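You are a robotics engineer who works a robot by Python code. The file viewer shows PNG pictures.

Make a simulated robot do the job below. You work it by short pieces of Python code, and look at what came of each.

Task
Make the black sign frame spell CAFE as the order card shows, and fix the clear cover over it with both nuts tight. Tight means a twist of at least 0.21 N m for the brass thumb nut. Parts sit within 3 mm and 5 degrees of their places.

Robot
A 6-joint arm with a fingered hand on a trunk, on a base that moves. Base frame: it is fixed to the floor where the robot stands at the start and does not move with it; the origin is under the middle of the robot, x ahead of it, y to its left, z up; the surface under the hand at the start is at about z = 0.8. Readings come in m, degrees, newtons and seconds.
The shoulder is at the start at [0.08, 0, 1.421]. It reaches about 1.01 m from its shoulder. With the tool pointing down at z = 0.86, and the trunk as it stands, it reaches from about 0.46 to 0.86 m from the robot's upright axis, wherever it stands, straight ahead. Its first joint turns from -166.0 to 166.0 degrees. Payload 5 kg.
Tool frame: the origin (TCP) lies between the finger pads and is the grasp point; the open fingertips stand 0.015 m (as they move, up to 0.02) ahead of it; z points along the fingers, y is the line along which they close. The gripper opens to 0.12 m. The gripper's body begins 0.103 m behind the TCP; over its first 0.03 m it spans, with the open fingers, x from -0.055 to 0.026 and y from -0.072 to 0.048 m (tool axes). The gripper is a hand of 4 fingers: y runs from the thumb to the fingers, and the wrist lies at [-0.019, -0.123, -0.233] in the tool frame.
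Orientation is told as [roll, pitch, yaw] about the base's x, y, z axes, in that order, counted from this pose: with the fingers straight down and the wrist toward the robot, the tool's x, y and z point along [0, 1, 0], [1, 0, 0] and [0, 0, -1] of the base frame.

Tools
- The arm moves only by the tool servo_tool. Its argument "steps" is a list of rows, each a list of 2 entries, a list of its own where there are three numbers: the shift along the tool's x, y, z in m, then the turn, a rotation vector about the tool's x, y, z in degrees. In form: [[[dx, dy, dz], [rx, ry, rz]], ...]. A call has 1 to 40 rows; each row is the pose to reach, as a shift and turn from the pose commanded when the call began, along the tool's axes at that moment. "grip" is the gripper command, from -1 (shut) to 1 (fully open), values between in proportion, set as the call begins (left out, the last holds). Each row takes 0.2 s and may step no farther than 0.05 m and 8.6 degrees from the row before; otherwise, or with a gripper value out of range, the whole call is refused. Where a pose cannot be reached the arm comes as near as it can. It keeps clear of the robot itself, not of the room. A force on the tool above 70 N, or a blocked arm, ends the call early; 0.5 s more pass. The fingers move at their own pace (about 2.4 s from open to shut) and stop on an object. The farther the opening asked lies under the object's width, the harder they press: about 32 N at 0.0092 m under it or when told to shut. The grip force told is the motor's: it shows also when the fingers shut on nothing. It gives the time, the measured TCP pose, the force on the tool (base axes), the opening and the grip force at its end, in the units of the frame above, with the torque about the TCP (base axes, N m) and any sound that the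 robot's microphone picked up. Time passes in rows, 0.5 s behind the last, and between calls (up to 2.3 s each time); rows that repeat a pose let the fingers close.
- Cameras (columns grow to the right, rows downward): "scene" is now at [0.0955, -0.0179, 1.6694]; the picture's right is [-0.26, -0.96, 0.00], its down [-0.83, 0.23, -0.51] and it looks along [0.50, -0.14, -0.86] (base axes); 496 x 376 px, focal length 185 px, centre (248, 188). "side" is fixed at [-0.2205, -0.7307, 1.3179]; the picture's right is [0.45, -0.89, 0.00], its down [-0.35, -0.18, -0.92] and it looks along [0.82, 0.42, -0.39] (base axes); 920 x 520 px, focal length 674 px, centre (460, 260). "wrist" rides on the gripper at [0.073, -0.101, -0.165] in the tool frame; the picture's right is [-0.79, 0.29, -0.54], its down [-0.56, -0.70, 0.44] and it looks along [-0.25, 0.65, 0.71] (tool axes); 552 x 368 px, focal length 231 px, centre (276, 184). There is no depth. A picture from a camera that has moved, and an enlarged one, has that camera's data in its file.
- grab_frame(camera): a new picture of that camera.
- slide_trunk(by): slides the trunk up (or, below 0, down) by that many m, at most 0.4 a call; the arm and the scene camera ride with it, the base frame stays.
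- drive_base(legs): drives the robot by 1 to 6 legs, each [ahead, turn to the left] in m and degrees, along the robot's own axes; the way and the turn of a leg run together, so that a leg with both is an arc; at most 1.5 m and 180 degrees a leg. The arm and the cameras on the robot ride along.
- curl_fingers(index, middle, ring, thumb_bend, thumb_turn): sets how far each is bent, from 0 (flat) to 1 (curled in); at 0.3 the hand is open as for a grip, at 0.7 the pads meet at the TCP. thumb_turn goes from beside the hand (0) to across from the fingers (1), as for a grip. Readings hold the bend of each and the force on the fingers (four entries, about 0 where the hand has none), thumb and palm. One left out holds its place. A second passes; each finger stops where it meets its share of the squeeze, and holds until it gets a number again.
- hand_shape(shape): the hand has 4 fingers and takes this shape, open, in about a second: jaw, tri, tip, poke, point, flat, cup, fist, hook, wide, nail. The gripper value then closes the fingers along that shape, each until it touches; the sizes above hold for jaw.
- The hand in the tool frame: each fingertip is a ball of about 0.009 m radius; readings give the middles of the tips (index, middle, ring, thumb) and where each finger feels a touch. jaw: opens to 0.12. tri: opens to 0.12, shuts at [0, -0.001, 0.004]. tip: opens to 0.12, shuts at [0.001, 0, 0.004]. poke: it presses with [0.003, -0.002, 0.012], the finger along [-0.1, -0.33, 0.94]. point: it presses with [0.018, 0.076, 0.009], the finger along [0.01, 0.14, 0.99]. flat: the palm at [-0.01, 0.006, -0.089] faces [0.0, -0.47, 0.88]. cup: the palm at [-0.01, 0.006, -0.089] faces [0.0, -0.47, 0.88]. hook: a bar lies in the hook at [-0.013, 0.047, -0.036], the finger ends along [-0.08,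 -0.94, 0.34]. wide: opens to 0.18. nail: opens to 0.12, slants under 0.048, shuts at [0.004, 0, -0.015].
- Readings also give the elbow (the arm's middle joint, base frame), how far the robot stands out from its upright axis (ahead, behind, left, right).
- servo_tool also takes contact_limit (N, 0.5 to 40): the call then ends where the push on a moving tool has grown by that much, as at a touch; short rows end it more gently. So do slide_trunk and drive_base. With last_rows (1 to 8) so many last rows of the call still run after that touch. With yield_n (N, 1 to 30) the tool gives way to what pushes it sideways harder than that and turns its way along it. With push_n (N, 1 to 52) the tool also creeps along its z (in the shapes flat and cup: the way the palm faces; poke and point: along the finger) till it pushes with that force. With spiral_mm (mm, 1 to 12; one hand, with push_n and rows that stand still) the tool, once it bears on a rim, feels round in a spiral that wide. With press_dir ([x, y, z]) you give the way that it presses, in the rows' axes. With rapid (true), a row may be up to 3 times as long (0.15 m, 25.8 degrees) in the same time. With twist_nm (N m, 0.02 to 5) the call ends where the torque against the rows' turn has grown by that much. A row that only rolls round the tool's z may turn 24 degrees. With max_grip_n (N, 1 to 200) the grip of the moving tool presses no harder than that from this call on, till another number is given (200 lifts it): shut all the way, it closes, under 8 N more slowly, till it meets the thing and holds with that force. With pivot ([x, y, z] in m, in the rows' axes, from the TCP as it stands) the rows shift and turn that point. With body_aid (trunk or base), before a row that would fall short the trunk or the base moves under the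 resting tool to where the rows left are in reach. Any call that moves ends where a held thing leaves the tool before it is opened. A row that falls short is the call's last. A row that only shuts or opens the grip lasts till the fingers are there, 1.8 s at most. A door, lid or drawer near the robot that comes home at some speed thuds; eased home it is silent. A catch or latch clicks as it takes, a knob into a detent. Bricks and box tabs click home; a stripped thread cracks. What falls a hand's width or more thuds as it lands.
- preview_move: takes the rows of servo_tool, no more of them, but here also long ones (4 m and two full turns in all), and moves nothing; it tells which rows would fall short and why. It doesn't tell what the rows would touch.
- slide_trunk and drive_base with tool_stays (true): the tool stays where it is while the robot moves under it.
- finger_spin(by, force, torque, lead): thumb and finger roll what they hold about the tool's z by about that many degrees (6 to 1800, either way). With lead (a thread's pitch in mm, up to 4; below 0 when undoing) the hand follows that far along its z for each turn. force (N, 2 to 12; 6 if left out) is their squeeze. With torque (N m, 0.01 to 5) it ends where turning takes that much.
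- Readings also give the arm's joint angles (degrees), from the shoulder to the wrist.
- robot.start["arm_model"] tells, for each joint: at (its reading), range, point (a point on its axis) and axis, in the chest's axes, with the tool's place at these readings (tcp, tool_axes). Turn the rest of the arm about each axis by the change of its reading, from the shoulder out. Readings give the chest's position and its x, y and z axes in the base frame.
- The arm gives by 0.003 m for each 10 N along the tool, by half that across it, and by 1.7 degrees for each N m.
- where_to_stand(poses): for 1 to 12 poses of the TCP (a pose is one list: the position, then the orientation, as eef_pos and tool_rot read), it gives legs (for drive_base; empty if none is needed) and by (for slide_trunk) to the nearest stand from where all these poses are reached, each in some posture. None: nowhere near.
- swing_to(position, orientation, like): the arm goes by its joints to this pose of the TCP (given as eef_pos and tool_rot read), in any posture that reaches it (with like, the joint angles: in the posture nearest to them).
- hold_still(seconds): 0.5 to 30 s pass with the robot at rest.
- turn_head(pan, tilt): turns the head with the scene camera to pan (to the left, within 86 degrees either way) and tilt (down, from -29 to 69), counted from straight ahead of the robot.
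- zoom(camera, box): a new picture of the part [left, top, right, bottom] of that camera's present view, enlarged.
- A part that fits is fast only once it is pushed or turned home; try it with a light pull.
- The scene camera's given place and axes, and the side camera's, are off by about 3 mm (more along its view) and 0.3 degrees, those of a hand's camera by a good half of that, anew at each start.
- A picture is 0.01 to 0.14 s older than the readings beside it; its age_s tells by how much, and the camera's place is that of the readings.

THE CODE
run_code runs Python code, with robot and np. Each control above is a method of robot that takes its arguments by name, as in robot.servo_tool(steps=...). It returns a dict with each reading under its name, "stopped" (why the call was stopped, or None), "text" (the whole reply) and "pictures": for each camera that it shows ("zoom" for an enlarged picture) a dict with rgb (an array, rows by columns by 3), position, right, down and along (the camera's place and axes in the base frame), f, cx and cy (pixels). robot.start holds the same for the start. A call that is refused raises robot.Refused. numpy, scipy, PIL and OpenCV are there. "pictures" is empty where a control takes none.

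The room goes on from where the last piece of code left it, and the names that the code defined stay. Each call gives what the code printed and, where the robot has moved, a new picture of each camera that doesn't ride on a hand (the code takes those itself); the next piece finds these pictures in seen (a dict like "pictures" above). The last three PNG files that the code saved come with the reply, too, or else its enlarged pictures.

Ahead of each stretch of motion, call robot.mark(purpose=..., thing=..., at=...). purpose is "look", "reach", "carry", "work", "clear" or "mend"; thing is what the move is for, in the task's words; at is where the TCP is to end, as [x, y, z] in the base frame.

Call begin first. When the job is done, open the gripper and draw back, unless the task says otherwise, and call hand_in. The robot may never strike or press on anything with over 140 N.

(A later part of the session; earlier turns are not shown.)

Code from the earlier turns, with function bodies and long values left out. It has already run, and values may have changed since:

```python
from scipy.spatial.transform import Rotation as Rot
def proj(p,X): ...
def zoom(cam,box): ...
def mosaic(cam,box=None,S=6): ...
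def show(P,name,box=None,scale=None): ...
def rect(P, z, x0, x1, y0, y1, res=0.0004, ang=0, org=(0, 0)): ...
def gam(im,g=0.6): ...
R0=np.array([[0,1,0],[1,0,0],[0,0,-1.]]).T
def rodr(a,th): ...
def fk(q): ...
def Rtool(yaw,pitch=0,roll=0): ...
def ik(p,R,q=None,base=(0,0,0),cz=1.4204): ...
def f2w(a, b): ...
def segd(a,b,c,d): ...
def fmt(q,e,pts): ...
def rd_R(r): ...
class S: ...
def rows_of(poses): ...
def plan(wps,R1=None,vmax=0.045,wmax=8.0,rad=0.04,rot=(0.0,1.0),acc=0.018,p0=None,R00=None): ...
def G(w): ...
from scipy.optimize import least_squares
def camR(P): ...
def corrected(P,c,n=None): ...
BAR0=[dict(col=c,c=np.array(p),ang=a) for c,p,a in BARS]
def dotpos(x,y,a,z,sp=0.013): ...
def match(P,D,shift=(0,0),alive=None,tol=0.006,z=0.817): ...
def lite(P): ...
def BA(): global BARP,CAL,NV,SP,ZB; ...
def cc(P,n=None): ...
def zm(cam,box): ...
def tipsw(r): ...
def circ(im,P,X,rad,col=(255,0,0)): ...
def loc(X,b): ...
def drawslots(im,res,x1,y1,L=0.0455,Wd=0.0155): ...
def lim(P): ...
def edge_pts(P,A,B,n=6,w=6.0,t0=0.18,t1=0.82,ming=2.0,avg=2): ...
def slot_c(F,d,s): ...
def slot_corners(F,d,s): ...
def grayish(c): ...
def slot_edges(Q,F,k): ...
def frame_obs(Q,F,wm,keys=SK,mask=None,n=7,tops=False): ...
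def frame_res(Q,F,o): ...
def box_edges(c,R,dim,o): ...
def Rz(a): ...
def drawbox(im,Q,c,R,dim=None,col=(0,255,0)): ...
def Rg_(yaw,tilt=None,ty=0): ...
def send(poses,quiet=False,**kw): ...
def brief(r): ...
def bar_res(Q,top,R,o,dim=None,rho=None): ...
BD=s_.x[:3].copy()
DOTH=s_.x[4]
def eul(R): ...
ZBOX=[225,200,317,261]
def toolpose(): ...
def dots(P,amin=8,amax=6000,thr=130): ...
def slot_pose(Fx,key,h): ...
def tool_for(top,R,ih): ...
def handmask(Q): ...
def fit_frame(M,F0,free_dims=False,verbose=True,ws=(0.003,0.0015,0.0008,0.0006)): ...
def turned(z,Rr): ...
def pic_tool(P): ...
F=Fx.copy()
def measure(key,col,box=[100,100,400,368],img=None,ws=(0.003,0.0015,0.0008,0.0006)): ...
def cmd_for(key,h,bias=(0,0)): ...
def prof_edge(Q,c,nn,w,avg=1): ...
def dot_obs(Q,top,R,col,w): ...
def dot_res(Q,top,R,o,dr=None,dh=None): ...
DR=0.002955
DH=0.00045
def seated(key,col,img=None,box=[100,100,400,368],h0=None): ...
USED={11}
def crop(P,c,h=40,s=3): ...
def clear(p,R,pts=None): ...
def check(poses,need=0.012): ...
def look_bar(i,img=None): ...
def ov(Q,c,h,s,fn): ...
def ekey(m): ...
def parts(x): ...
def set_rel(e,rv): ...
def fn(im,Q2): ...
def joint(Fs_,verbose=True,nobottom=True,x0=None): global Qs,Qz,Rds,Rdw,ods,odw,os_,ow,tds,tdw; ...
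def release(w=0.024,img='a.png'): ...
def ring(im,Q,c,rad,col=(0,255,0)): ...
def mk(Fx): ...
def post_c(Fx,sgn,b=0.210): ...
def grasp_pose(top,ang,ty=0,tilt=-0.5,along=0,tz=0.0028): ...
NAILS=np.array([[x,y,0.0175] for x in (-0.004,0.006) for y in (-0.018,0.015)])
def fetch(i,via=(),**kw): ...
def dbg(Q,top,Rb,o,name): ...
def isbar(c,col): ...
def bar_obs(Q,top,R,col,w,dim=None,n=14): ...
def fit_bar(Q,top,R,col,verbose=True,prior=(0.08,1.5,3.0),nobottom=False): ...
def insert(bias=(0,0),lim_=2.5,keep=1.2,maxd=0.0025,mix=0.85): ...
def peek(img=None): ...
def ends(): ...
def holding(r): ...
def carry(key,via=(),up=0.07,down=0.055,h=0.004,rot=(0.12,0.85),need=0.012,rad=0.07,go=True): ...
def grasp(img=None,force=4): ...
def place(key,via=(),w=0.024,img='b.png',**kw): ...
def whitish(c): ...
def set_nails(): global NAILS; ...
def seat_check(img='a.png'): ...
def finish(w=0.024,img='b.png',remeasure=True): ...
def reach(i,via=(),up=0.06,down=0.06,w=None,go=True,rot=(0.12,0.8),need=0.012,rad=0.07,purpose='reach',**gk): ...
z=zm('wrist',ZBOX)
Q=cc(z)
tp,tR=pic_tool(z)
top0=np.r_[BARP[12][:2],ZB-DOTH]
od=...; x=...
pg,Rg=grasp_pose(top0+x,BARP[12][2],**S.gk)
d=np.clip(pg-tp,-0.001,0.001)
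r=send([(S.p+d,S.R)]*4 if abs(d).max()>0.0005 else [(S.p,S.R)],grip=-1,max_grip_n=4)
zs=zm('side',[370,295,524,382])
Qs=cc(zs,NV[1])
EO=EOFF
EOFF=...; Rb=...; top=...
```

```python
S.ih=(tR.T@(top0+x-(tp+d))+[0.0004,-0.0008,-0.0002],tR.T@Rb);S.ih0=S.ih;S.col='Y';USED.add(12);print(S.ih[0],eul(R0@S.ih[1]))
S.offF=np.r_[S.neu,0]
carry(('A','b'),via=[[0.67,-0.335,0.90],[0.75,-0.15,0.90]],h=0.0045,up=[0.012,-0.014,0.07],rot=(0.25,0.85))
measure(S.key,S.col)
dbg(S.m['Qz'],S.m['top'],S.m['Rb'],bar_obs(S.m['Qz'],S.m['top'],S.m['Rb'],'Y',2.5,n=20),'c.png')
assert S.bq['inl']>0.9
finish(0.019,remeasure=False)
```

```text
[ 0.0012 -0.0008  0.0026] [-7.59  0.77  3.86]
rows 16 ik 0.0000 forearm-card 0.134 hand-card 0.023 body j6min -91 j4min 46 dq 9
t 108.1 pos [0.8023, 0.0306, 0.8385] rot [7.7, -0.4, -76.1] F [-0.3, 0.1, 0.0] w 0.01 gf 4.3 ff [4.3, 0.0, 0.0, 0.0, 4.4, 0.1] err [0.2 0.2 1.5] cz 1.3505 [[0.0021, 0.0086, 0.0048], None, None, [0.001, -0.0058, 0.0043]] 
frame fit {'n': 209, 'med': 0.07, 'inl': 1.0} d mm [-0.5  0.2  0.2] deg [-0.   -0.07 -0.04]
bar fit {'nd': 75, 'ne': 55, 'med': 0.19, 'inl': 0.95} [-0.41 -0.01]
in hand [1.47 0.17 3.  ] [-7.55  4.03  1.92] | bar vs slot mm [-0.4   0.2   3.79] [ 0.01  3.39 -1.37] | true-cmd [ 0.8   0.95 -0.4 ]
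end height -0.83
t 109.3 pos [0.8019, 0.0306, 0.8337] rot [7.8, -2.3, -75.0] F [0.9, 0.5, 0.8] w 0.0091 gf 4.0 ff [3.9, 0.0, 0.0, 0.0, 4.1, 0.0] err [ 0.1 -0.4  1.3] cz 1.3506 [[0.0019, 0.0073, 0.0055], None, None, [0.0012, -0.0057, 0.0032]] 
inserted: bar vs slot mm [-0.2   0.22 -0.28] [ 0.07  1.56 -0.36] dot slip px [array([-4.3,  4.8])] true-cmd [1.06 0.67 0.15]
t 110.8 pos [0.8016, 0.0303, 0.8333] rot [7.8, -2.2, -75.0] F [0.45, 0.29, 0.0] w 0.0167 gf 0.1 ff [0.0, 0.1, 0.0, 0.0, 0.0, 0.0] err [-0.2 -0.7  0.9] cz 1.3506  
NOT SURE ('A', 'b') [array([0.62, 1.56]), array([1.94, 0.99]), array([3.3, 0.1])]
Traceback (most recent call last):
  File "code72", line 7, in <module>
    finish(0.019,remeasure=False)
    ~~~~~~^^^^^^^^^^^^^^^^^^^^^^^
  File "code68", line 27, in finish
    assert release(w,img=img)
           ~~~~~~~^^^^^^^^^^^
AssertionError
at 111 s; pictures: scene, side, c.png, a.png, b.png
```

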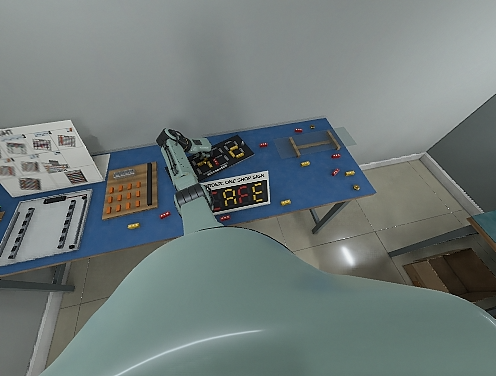

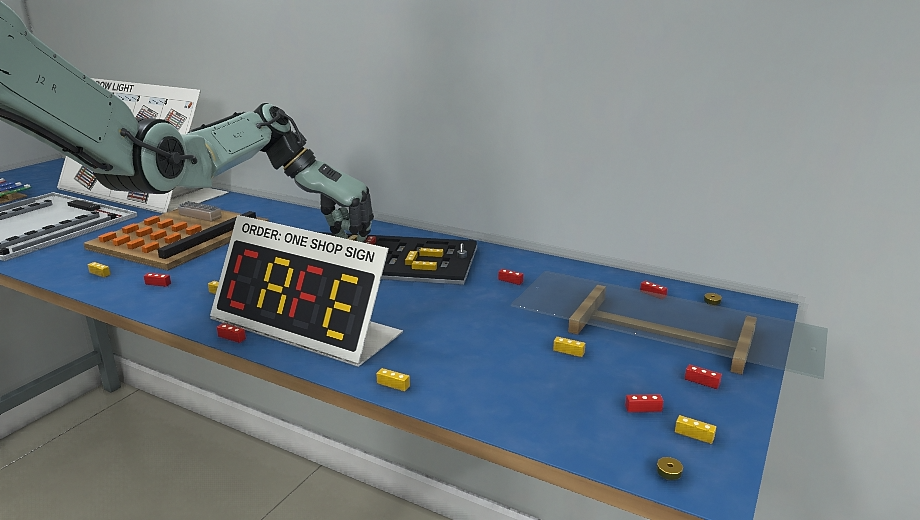

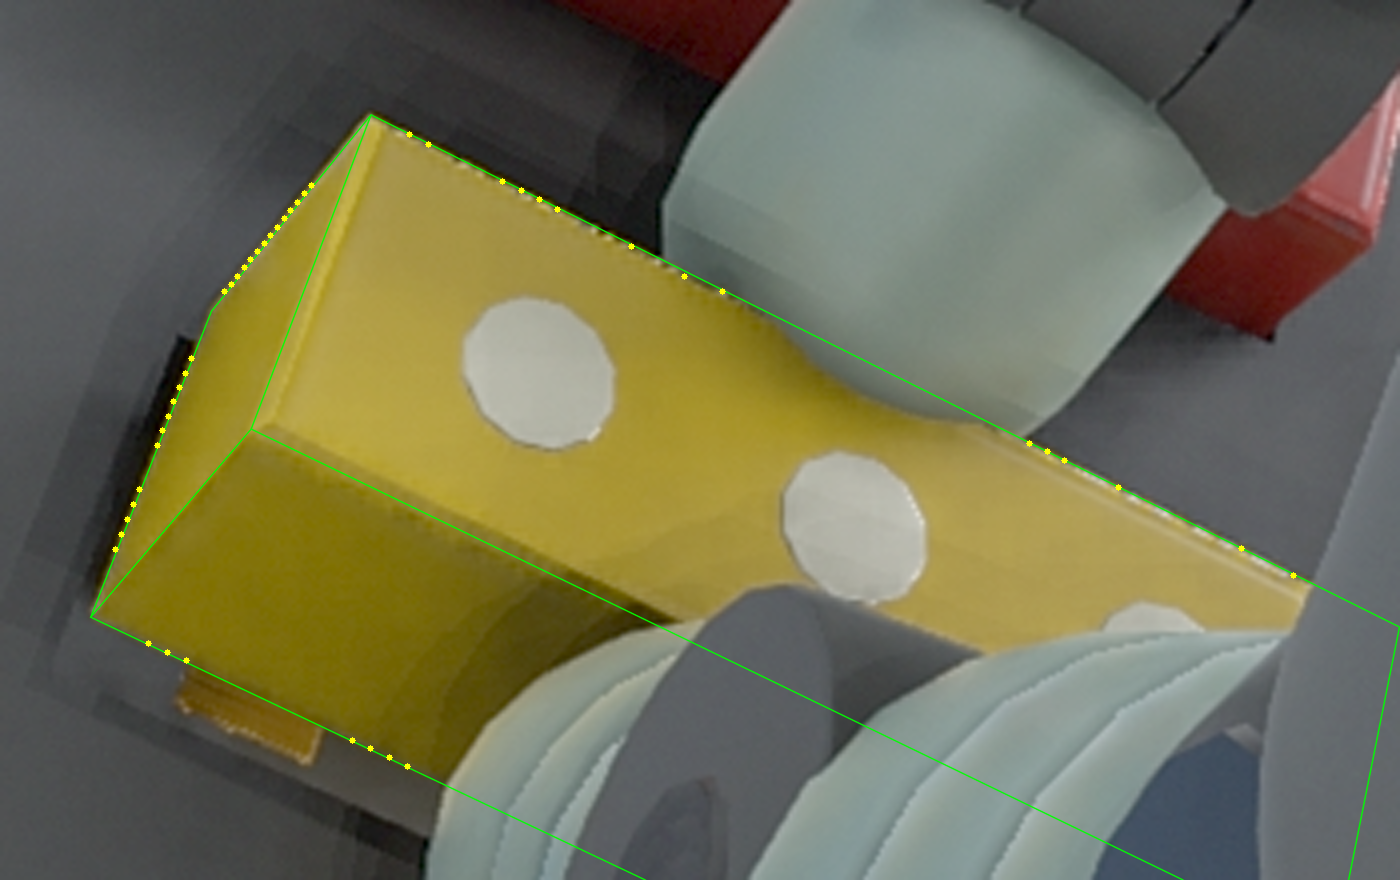

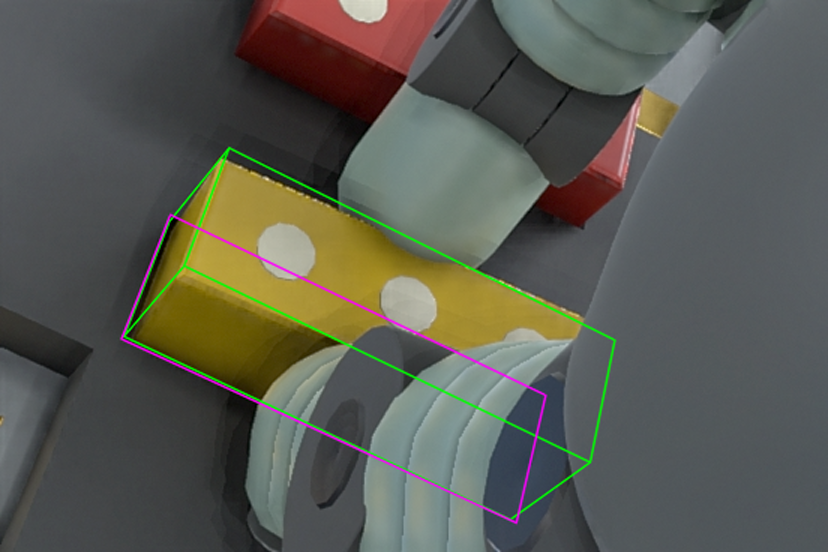

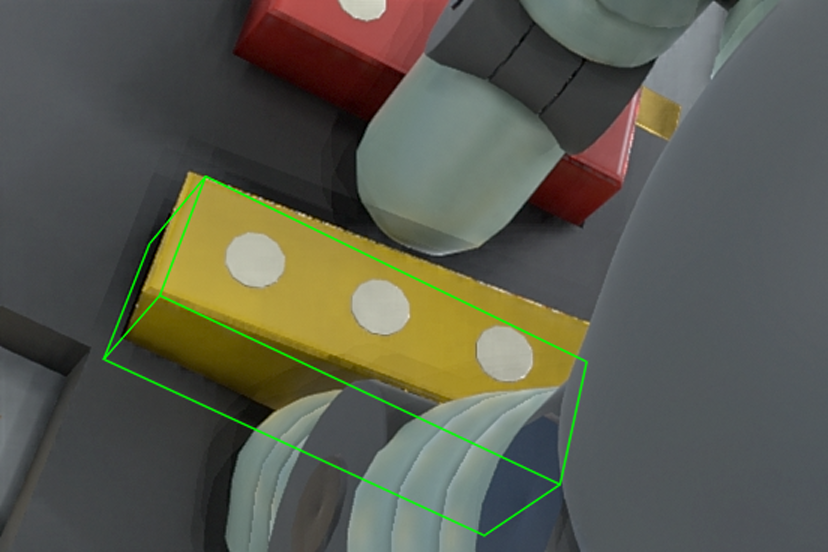

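```python
M=mosaic('wrist',[100,100,400,368],S=3);Q,Fx,Rr,o,rr=fit_frame(M,F,verbose=False);z=zm('wrist',ZBOX);Qz=turned(z,Rr)
tp,tR=pic_tool(z);piv=np.array(S.r['eef_pos']);tp=piv+Rr@(tp-piv);tR=Rr@tR
td,Rd=slot_pose(Fx,S.key,-0.003)
top,Rb,o=fit_bar(Qz,td+Rd@[0,0.002,0],Rd@Rot.from_euler('x',-8,degrees=True).as_matrix(),S.col,prior=(3,1.0,1.0),nobottom=True)
td,Rd=slot_pose(Fx,S.key,0);print(eul(Rd.T@Rb))
for sy in (-1,1): print('end',sy,np.round(Rd.T@(top+Rb@[0,sy*0.022,-BD[2]]-td+[0,0,BD[2]])*1e3,2),'top',np.round(Rd.T@(top+Rb@[0,sy*0.022,0]-td+[0,0,BD[2]])*1e3,2))
print('tool',np.round(Rd.T@(tp-td+[0,0,BD[2]])*1e3,2),S.r['fingertips'])
dbg(Qz,top,Rb,o,'a.png');show(zm('side',[320,200,397,260]),'b.png');show(zm('scene',[190,135,231,166]),'c.png',scale=2)
```

```text
bar fit {'nd': 108, 'ne': 29, 'med': 0.16, 'inl': 0.99} [-0.37  0.01]
[-9.49  0.84 -0.11]
end -1 [ -0.28 -22.47   0.85] top [ -0.03 -19.76  17.07]
end 1 [-0.3  20.93 -6.4 ] top [-0.06 23.64  9.81]
tool [ 0.12 -1.97 18.41] [[0.0012, 0.0193, 0.0047], [-0.0102, -0.0032, -0.0601], [-0.0325, -0.0086, -0.0657], [-0.0001, -0.0199, 0.004]]
at 111 s; pictures: a.png, b.png, c.png
```

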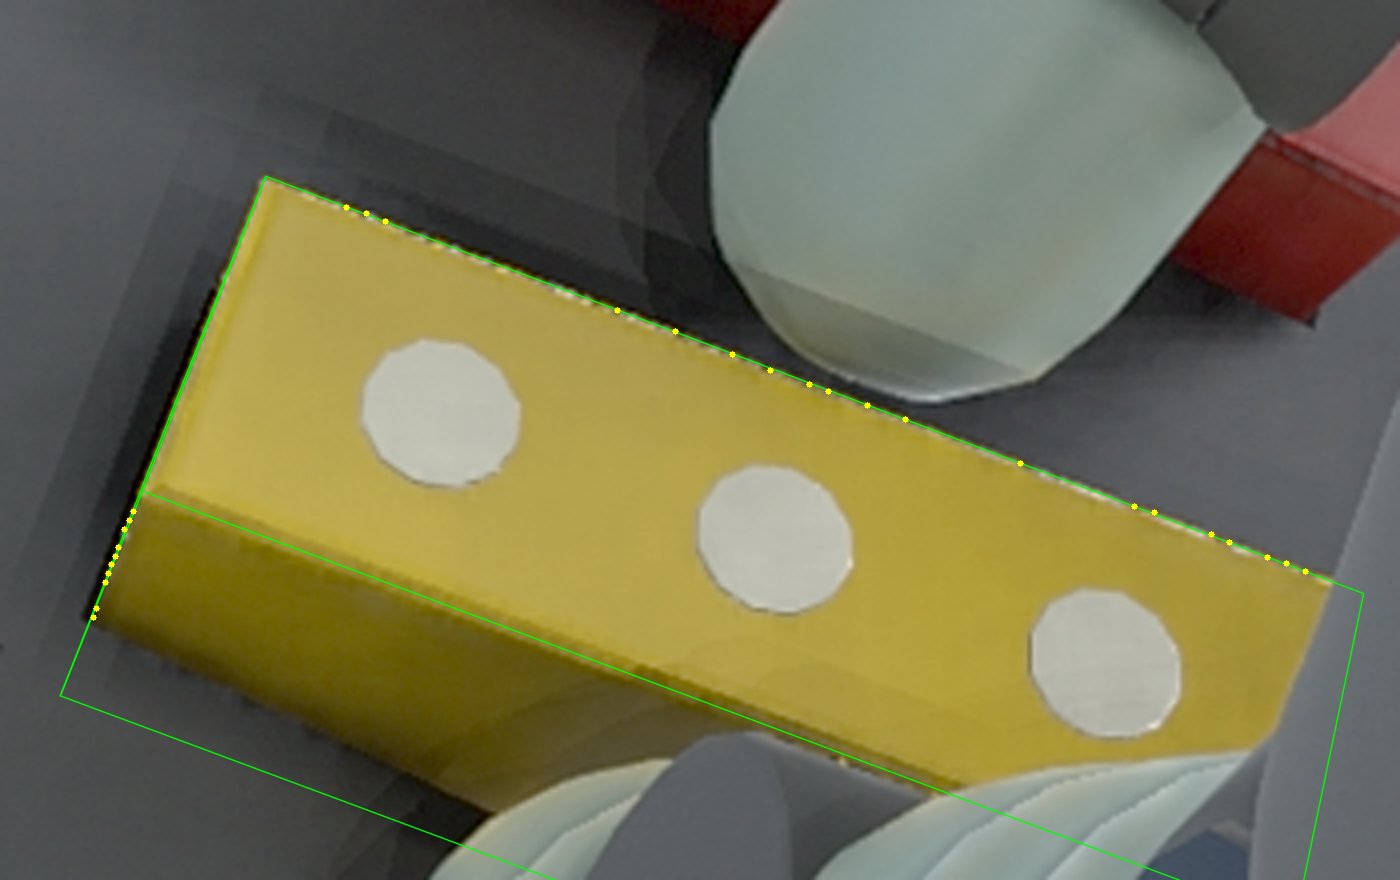

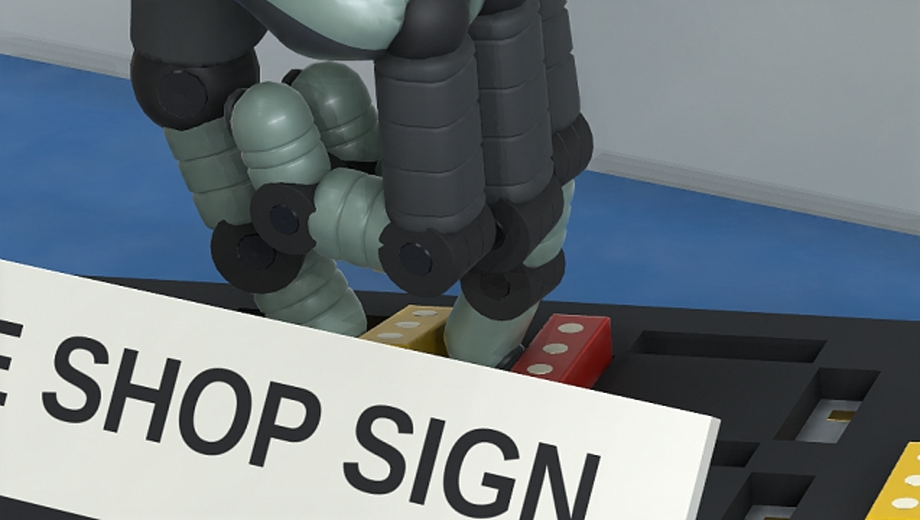

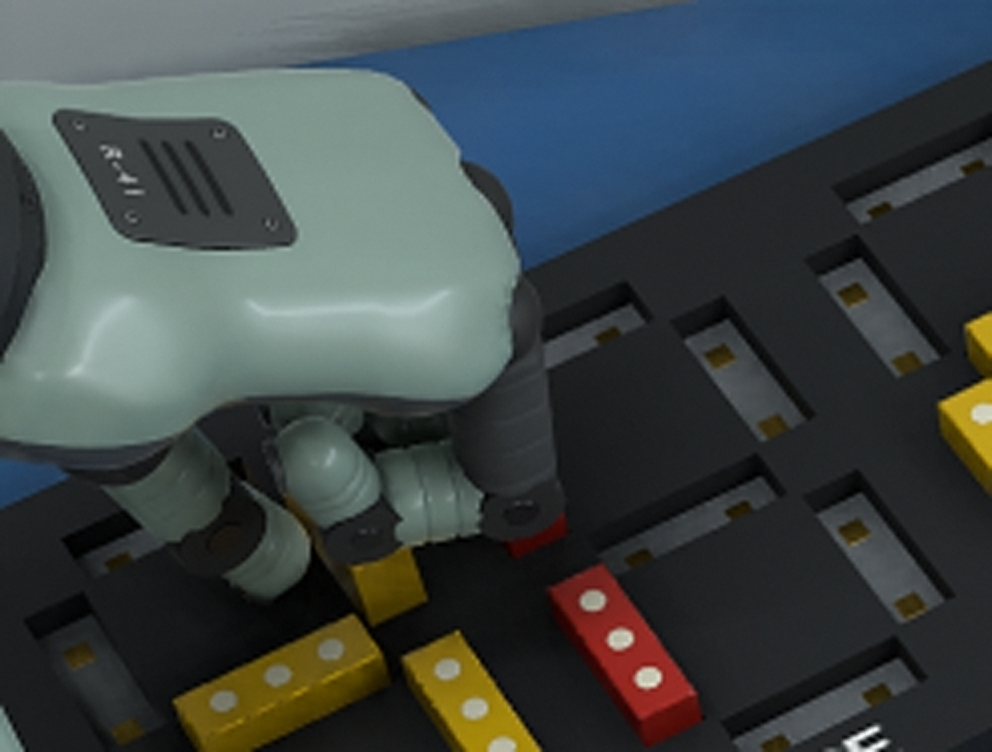

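```python
def press_end(ylocal,top_h,limit=5.0):
    M=mosaic('wrist',[100,100,400,368],S=3);Q,Fx,Rr,o,rr=fit_frame(M,F,verbose=False)
    tp,tR=pic_tool(M);piv=np.array(S.r['eef_pos']);tp=piv+Rr@(tp-piv);tR=Rr@tR
    C,v=slot_c(Fx,*S.key);Rd=slot_pose(Fx,S.key,0)[1];t=np.array(S.r['fingertips'][0])
    tip=tp+tR@(t+[0,0.0012,0.0125]);tgt=C+Rd@[0,ylocal,0];d=tgt-tip;h=-d[2];d[2]=0
    up=top_h+0.004-h
    poses=plan([S.p+[0,0,up+0.002],S.p+d+[0,0,up+0.002],S.p+d+[0,0,top_h+0.001-h]],vmax=0.012,acc=0.008,rad=0.005)
    robot.mark(purpose='mend',thing={'Y':'yellow','R':'red'}[S.col]+' bar',at=list(map(float,S.p+d+[0,0,0.01-h])))
    p0=S.p+d-[0,0,h];send(poses)
    r=send([(p0+[0,0,z_],S.R) for z_ in np.arange(top_h-0.001,0.0079,-0.002)],contact_limit=limit)
    return r
r=press_end(-0.013,0.016)
seat_check('a.png');show(zm('scene',[190,135,231,166]),'c.png',scale=2)
```

```text
t 112.4 pos [0.7824, 0.048, 0.8475] rot [7.7, -2.7, -74.9] F [0.0, -0.3, 0.1] w 0.0167 gf 0.0 ff [0.0, 0.0, 0.0, 0.1, 0.1, 0.0] err [-0.   0.8  0.4] cz 1.3506  
t 113.6 pos [0.7827, 0.0471, 0.842] rot [7.7, -2.7, -74.9] F [0.5, -0.4, 2.0] w 0.0165 gf 0.1 ff [1.1, 0.1, 0.0, 0.0, 0.0, 0.0] err [ 0.3 -0.1  2.9] cz 1.3506 [[0.0006, 0.0194, 0.0154], None, None, None] 
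SEATED ('A', 'b') [array([ 0.11, -0.28]), array([ 0.16, -0.26])]
at 114 s; pictures: scene, side, a.png, c.png
```

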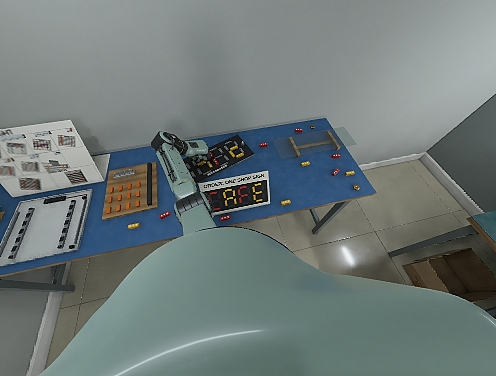

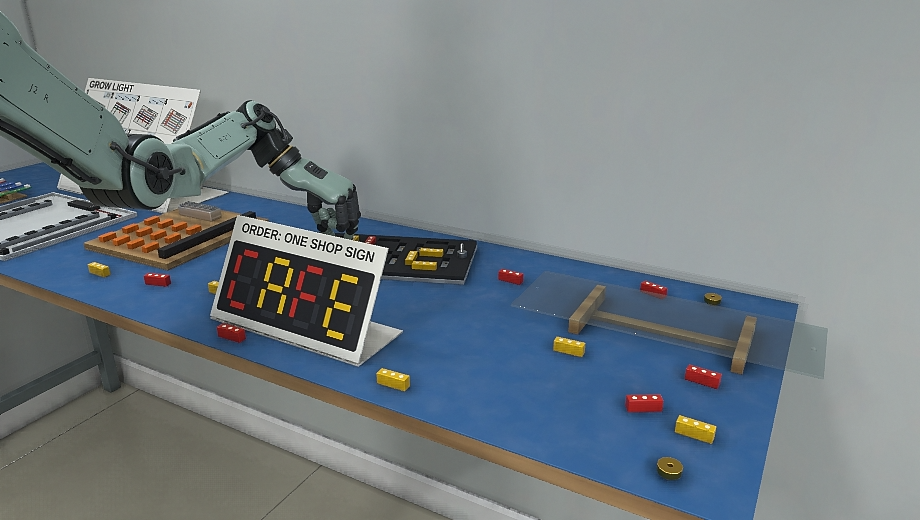

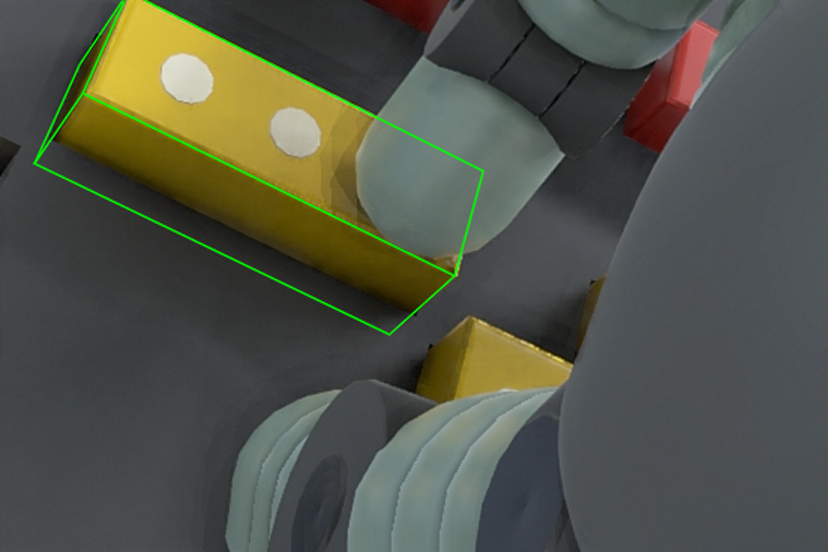

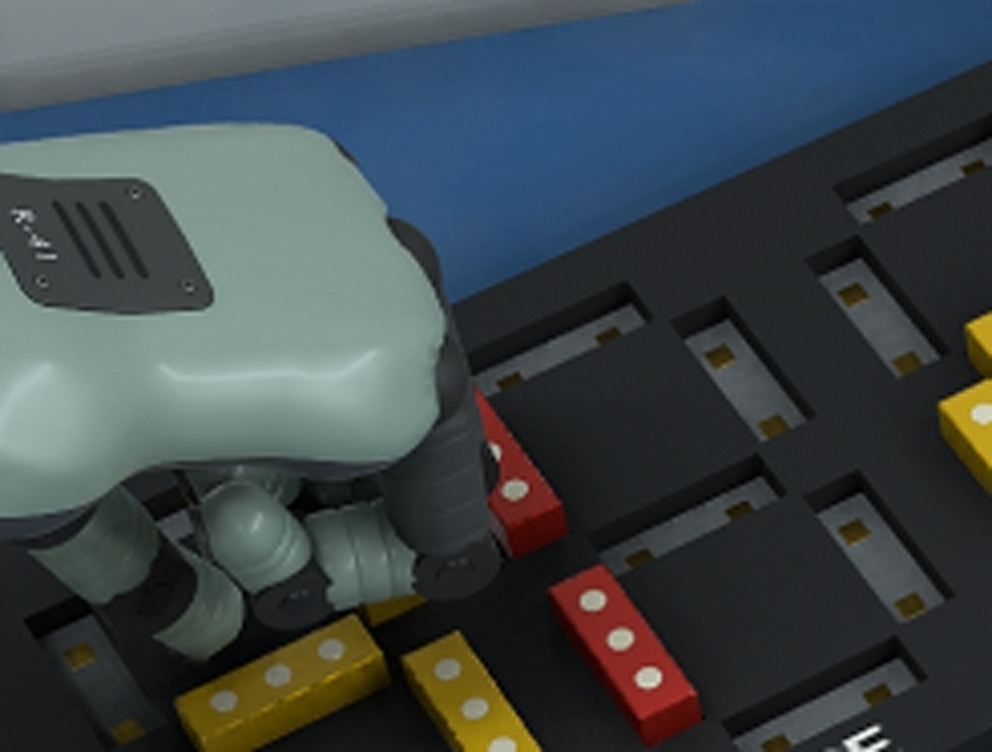

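```python
def insert(bias=(0,0),lim_=2.5,keep=1.2,maxd=0.0025,mix=0.85):
    m=S.m;td,Rd=slot_pose(m['Fx'],S.key,0)
    tc=m['tp']-(m['Fx'][[0,1,3]]-F[[0,1,3]])-m['p'];adj=np.r_[mix*(tc[:2]-S.neu),0]
    rv=Rot.from_matrix(Rd.T@m['tR']@S.ih[1]).as_rotvec(degrees=True)
    left=np.r_[np.clip(rv[0],-0.6*keep,0.6*keep),np.clip(rv[1],-1.5*keep,1.5*keep),np.clip(rv[2],-0.1,0.1)]
    Rb=Rd@Rot.from_rotvec(left,degrees=True).as_matrix()
    def at(h):
        top=td-[0,0,BD[2]]+Rd@[bias[0],bias[1],h]+Rb[:,2]*BD[2];pt,Rt=tool_for(top,Rb,S.ih)
        return (m['p']+pt-m['tp']+adj,Rt@m['tR'].T@m['R']),(pt+NAILS@Rt.T)[:,2].min()-m['Fx'][3]
    hend=max(-at(0)[1]+0.0003,-maxd);h0=m['e'][2]
    big=np.linalg.norm((at(h0)[0][0]-S.p)[:2])>0.0005 or np.linalg.norm(rv-left)>0.6
    hs=([min(max(h0,0.003),0.0042),0.0030] if big else [0.0032])+[0.0019,0.0006]+([hend] if hend<0.0003 else [])
    print('end height',round(hend*1e3,2))
    return send([at(h)[0] for h in hs],contact_limit=lim_)
def finish(w=0.024,img='b.png',remeasure=True):
    if remeasure: S.ih=S.ih0;measure(S.key,S.col)
    e=S.m['e'];assert abs(e[:2]).max()<0.003 and 0.002<e[2]<0.008
    set_nails();r=insert(bias=(0,0.00042))
    e,sl=peek('a.png')
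    if r['stopped']: S.p=S.p+[0,0,S.offF[2]]
    else: S.neu=0.75*S.neu+0.25*S.offF[:2]
    assert e[2]<0.0009 and abs(e[:2]).max()<0.0013 and all(np.linalg.norm(s_)<4 for s_ in sl),'check the insertion'
    assert release(w,img=img)
def place(key,via=(),w=0.024,img='b.png',**kw):
    S.offF=np.r_[S.neu,-0.0002]-slot_pose(F,key,0)[1]@[0,0.0004,0]
    ih=S.ih;S.ih=(ih[0],ih[1]@Rz(-np.radians(0.3)))
    carry(key,via=via,h=0.0048,**kw);finish(w,img)
S.off=S.offB.copy()
poses=reach(13,via=[[0.70,-0.26,0.90],[0.55,-0.37,0.90]],go=False,w=0.024,rad=0.09,rot=(0.08,0.7))
```

```text
rows 19 ik 0.0000 forearm-card 0.135 hand-card 0.046 upper j6min -96 j4min 56 dq 12
at 114 s; pictures: none, as the robot has not moved
```

```python
fetch(13,via=[[0.70,-0.26,0.90],[0.55,-0.37,0.90]],w=0.024,rad=0.09,rot=(0.08,0.7))
place(('A','e'),via=[[0.55,-0.37,0.90],[0.70,-0.26,0.90]],rad=0.09,rot=(0.3,0.88))
```

```text
rows 19 ik 0.0000 forearm-card 0.135 hand-card 0.046 upper j6min -96 j4min 56 dq 12
t 117.7 pos [0.4323, -0.2994, 0.8185] rot [0.1, -0.6, -1.7] F [0.2, -0.2, 1.0] w 0.0216 gf 0.1 ff [0.0, 0.0, 0.0, 0.0, 0.0, 0.1] err [ 1.6 -1.2 -0.3] cz 1.3506  
bar fit {'nd': 105, 'ne': 103, 'med': 0.1, 'inl': 1.0} [-0.18  0.02]
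to grasp pose mm [-1.37  0.15 -0.27] dyaw 0.13 true-cmd [ 1.02 -0.24  0.46]
t 119.0 pos [0.4302, -0.2981, 0.8194] rot [0.0, -0.6, -1.7] F [0.25, 0.39, 0.22] w 0.0075 gf 4.2 ff [5.1, 0.0, 0.0, 0.0, 5.1, 0.0] err [ 0.9 -0.1  0.9] cz 1.3505 [[0.0011, 0.0071, 0.0051], None, None, [0.0007, -0.0069, 0.0044]] 
bar fit {'nd': 66, 'ne': 84, 'med': 0.12, 'inl': 1.0} [-0.19  0.01]
in hand [ 0.14 -0.68  2.57] [0.16 1.66 3.95] world [ 0.4284 -0.2975  0.8165] [-0.03  1.01  2.24] bar yaw 0.6
rows 20 ik 0.0000 forearm-card 0.137 hand-card 0.046 upper j6min -104 j4min 60 dq 12
t 123.3 pos [0.722, 0.0723, 0.8386] rot [0.0, -1.8, -75.7] F [-0.2, 0.0, -0.6] w 0.0075 gf 4.3 ff [5.0, 0.0, 0.0, 0.0, 5.0, 0.0] err [-1.2  0.   0.9] cz 1.3506 [[0.0012, 0.0064, 0.0051], None, None, [0.0008, -0.0074, 0.0044]] 
frame fit {'n': 263, 'med': 0.07, 'inl': 1.0} d mm [-0.37 -0.34 -0.09] deg [-0.   -0.12 -0.01]
bar fit {'nd': 64, 'ne': 48, 'med': 0.16, 'inl': 0.96} [-0.43 -0.01]
in hand [ 0.37 -0.86  2.32] [0.28 2.21 3.93] | bar vs slot mm [ 0.01 -0.02  5.15] [-0.02  0.4   0.41] | true-cmd [ 0.49  0.14 -0.09]
end height 0.53
t 124.4 pos [0.7243, 0.071, 0.8332] rot [0.0, -1.7, -76.2] F [-0.5, -0.2, -0.1] w 0.0075 gf 3.8 ff [5.1, 0.1, 0.0, 0.1, 5.2, 0.1] err [ 1.1 -1.   0.1] cz 1.3505 [[0.001, 0.0067, 0.0051], None, None, [0.0006, -0.0064, 0.0045]] 
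inserted: bar vs slot mm [0.   0.22 0.25] [ 0.07  0.44 -0.07] dot slip px [array([-0.8,  1.3])] true-cmd [ 0.68  0.43 -0.44]
t 126.2 pos [0.7243, 0.071, 0.8335] rot [0.0, -1.7, -76.2] F [0.05, 0.2, -0.03] w 0.0246 gf 0.1 ff [0.0, 0.1, 0.0, 0.0, 0.1, 0.1] err [ 1.1 -1.   0.4] cz 1.3506  
SEATED ('A', 'e') [array([-0.06, -0.21]), array([-0.12, -0.23])]
at 126 s; pictures: scene, side, a.png, b.png
```

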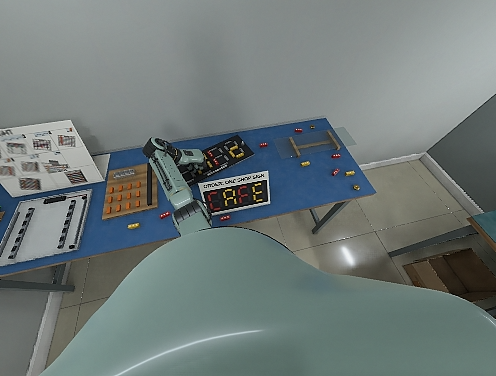

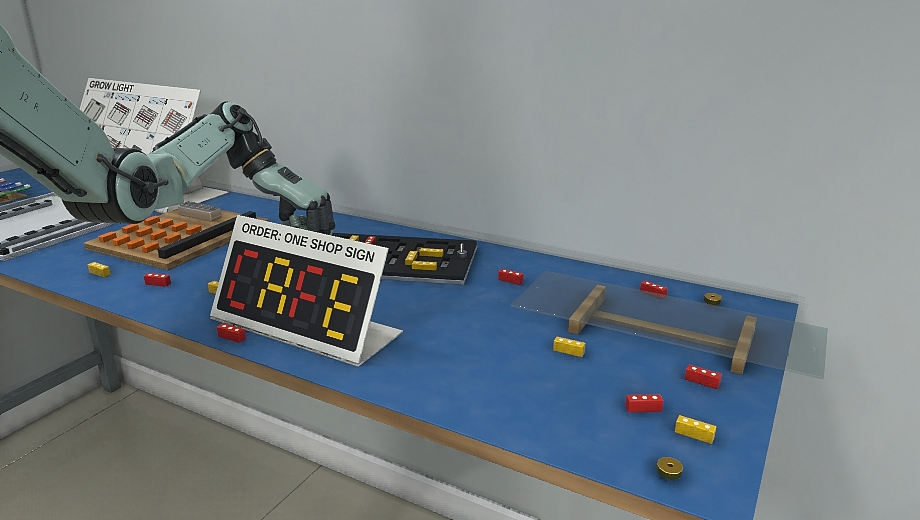

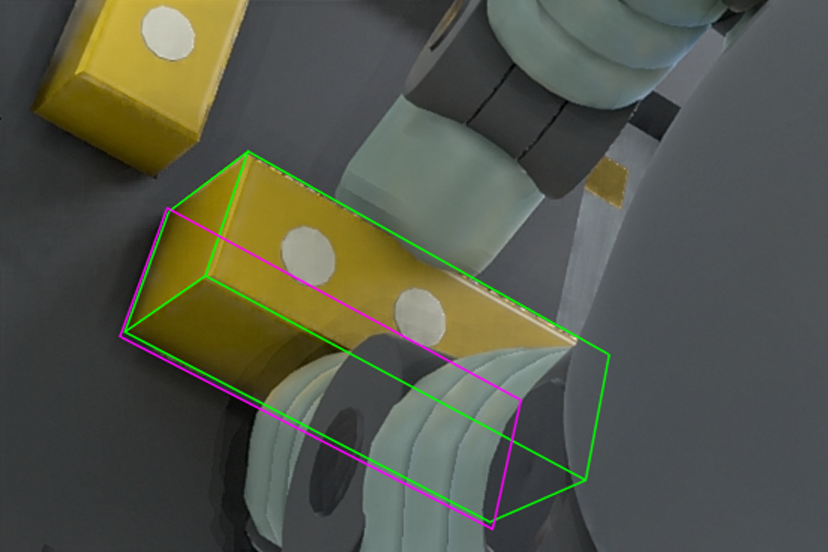

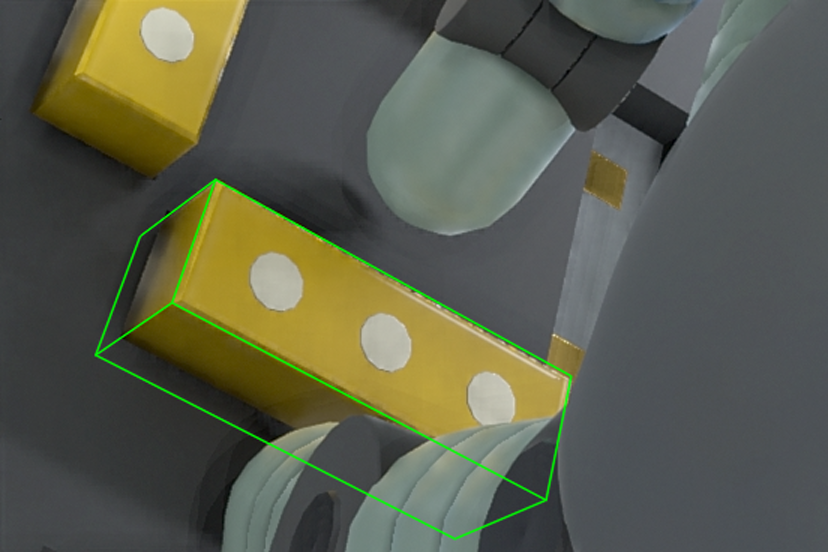

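```python
S.offB=np.array([0.0015,0.0003,0.0])
fetch(17,via=[[0.64,0.24,0.90]],rot=(0.08,0.75))
place(('A','f'),via=[[0.66,0.24,0.90]],rot=(0.2,0.88))
```

```text
rows 16 ik 0.0000 forearm-card 0.143 hand-card 0.098 curled j6min -104 j4min 62 dq 7
t 129.9 pos [0.4975, 0.3898, 0.8195] rot [0.0, -0.6, -6.2] F [0.0, -0.3, 0.5] w 0.0245 gf 0.0 ff [0.0, 0.0, 0.0, 0.1, 0.0, 0.0] err [-0.7  0.3  0.5] cz 1.3506  
bar fit {'nd': 108, 'ne': 57, 'med': 0.15, 'inl': 0.98} [-0.33  0.04]
to grasp pose mm [0.52 1.07 0.27] dyaw 0.26 true-cmd [ 0.98 -0.77 -0.27]
t 131.1 pos [0.4998, 0.3912, 0.8192] rot [0.0, -0.6, -6.2] F [-0.07, -0.15, 0.31] w 0.0086 gf 4.1 ff [4.5, 0.0, 0.0, 0.1, 4.5, 0.0] err [ 1.1  0.6 -0. ] cz 1.3505 [[0.0003, 0.007, 0.0054], None, None, [0.0011, -0.0066, 0.0037]] 
bar fit {'nd': 74, 'ne': 45, 'med': 0.13, 'inl': 0.98} [-0.23 -0.  ]
in hand [ 0.58 -0.47  3.01] [0.12 3.29 3.08] world [0.4993 0.3915 0.8167] [ 0.05  2.86 -3.17] bar yaw -3.8
rows 16 ik 0.0000 forearm-card 0.182 hand-card 0.135 curled j6min -101 j4min 28 dq 12
t 134.6 pos [0.7838, 0.092, 0.8382] rot [0.0, -3.3, -75.0] F [0.6, -0.2, 0.2] w 0.0077 gf 3.3 ff [4.8, 0.0, 0.0, 0.1, 4.7, 0.0] err [ 0.1 -0.1  0.1] cz 1.3506 [[0.0012, 0.0074, 0.0051], None, None, [0.001, -0.0066, 0.0044]] 
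frame fit {'n': 259, 'med': 0.07, 'inl': 1.0} d mm [-1.46  0.1   0.5 ] deg [ 0.04 -0.05  0.02]
bar fit {'nd': 65, 'ne': 33, 'med': 0.14, 'inl': 0.97} [-0.42  0.01]
in hand [ 1.17 -0.93  2.34] [0.27 3.44 3.22] | bar vs slot mm [0.37 0.54 5.85] [-0.    0.03  0.34] | true-cmd [ 0.7  -0.37  0.21]
end height -0.49
t 135.9 pos [0.7836, 0.0915, 0.8335] rot [0.1, -3.3, -75.0] F [0.5, 0.2, -0.3] w 0.0077 gf 4.1 ff [4.6, 0.0, 0.0, 0.0, 5.6, 0.0] err [ 0.3 -0.1  1.7] cz 1.3506 [[0.0021, 0.0077, 0.0052], None, None, [0.0011, -0.0076, 0.0052]] 
inserted: bar vs slot mm [-0.13 -0.05 -0.39] [0.07 0.05 0.42] dot slip px [array([-0.5,  0.3])] true-cmd [0.53 0.38 0.3 ]
t 137.4 pos [0.7836, 0.0915, 0.8336] rot [0.1, -3.3, -75.0] F [0.22, -0.02, 0.44] w 0.0266 gf 0.1 ff [0.0, 0.0, 0.1, 0.1, 0.9, 0.0] err [ 0.3 -0.1  1.8] cz 1.3506 [None, None, None, [0.004, -0.0266, 0.0148]] 
SEATED ('A', 'f') [array([-0.6 ,  0.06]), array([-0.54,  0.03]), array([-0.51,  0.07])]
at 137 s; pictures: scene, side, a.png, b.png
```

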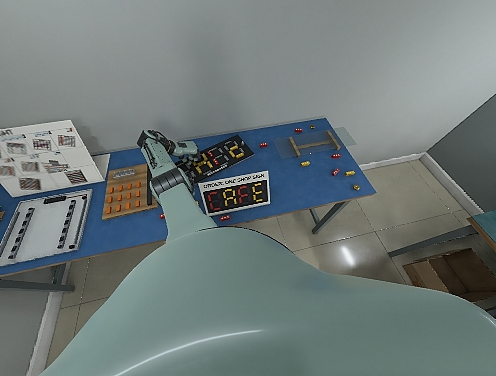

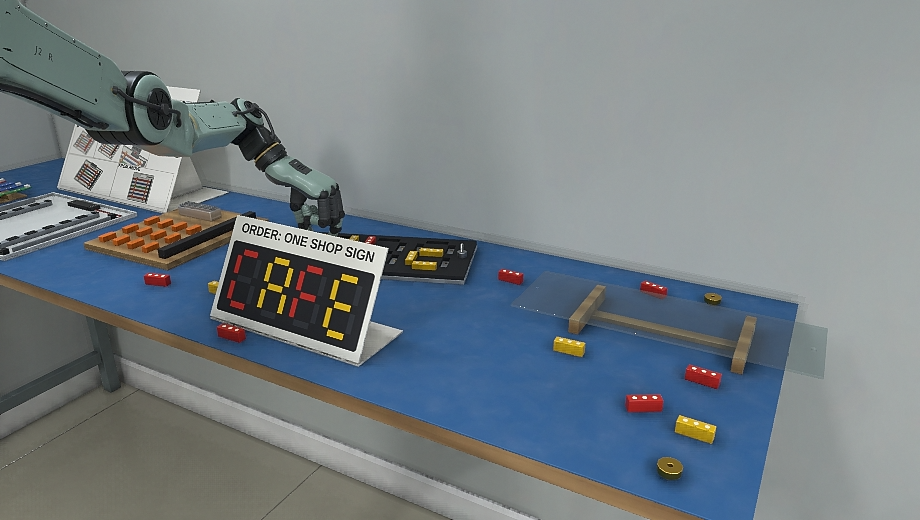

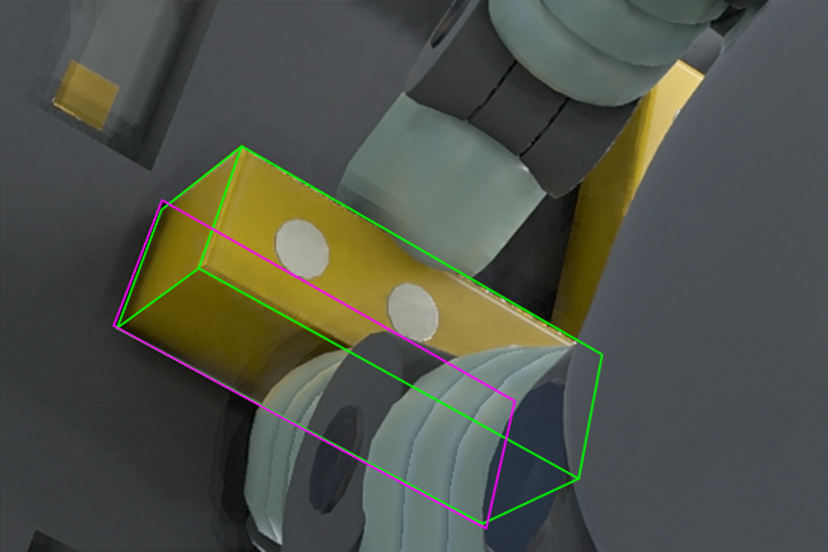

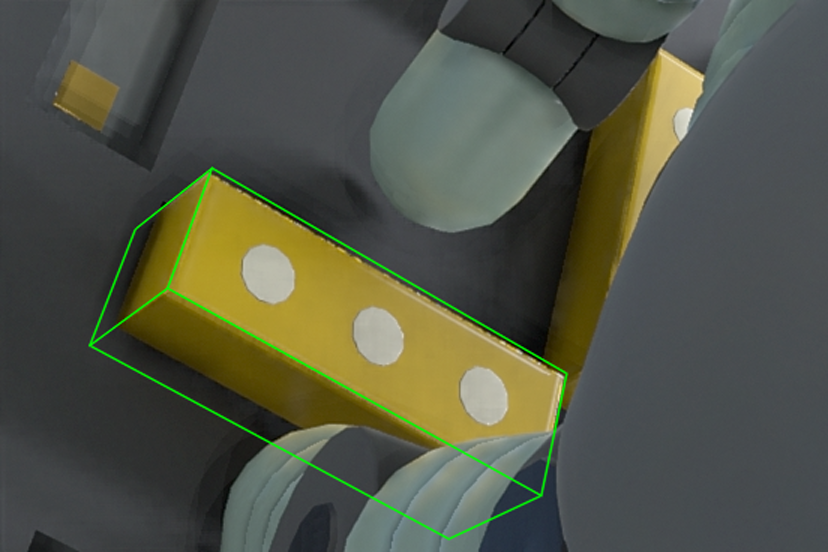

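```python
S.neu=np.array([0.0007,0.00045]);S.offB=np.array([0.0010,-0.0004,-0.0001])
fetch(16,via=[],rot=(0.08,0.8),up=0.07,down=0.07)
place(('C','f'),via=[],rot=(0.15,0.88),up=0.08,down=0.06)
```

```text
rows 17 ik 0.0000 forearm-card 0.174 hand-card 0.080 curled j6min -97 j4min 32 dq 14
t 141.3 pos [0.5155, 0.2558, 0.8185] rot [-0.2, -0.6, 11.2] F [1.1, 0.2, 0.0] w 0.0251 gf 0.1 ff [0.0, 0.0, 0.0, 0.0, 0.1, 0.1] err [-0.3 -0.1 -0.6] cz 1.3506  
bar fit {'nd': 108, 'ne': 51, 'med': 0.15, 'inl': 0.98} [-0.05  0.03]
to grasp pose mm [0.39 0.28 0.52] dyaw 0.03 true-cmd [ 0.61 -0.68 -0.62]
t 143.2 pos [0.5156, 0.256, 0.819] rot [-0.1, -0.7, 11.2] F [-0.07, -0.04, 0.5] w 0.0127 gf 4.2 ff [3.2, 0.0, 0.0, 0.0, 3.3, 0.0] err [-0.6 -0.2 -0.6] cz 1.3506 [[0.002, 0.0065, 0.0049], None, None, [0.0011, -0.0069, 0.003]] 
bar fit {'nd': 85, 'ne': 41, 'med': 0.16, 'inl': 0.97} [ 0.02 -0.01]
in hand [ 0.58 -0.85  2.49] [0.27 0.41 3.35] world [0.5139 0.2573 0.8165] [-0.02 -0.13 14.5 ] bar yaw 13.6
rows 17 ik 0.0000 forearm-card 0.217 hand-card 0.111 curled j6min -103 j4min 22 dq 12
t 147.0 pos [0.7529, 0.187, 0.8382] rot [-0.7, -0.6, -75.2] F [-0.3, 0.2, -0.6] w 0.0127 gf 4.1 ff [3.2, 0.1, 0.1, 0.1, 3.2, 0.0] err [-0.6  0.1  0.6] cz 1.3505 [[0.0023, 0.0068, 0.005], None, None, [0.0008, -0.0067, 0.0032]] 
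frame fit {'n': 103, 'med': 0.07, 'inl': 0.99} d mm [0.22 1.69 0.3 ] deg [ 0.03 -0.01  0.04]
bar fit {'nd': 85, 'ne': 53, 'med': 0.2, 'inl': 0.99} [-0.18  0.  ]
in hand [ 1.02 -1.08  2.13] [0.43 0.43 3.22] | bar vs slot mm [0.12 0.24 5.12] [-0.11 -0.12  0.16] | true-cmd [ 0.14 -0.02 -0.24]
end height -0.5
t 148.1 pos [0.7513, 0.1879, 0.8324] rot [-0.7, -0.6, -75.2] F [-0.2, 0.3, -0.1] w 0.0127 gf 4.3 ff [3.2, 0.0, 0.0, 0.0, 3.2, 0.0] err [-1.9  1.2  0.4] cz 1.3505 [[0.0019, 0.0073, 0.0049], None, None, [0.0004, -0.0071, 0.0034]] 
inserted: bar vs slot mm [-0.2  -0.01 -0.65] [-0.2  -0.07  0.21] dot slip px [array([-0.1,  0.2]), array([0.1, 0.1])] true-cmd [ 0.2   0.43 -0.39]
t 149.6 pos [0.7515, 0.188, 0.8328] rot [-0.7, -0.6, -75.2] F [0.04, -0.09, -0.15] w 0.0241 gf 0.1 ff [0.0, 0.0, 0.0, 0.0, 0.0, 0.1] err [-1.7  1.3  0.8] cz 1.3506  
SEATED ('C', 'f') [array([-0.49,  0.33]), array([-0.49,  0.26])]
at 150 s; pictures: scene, side, a.png, b.png
```

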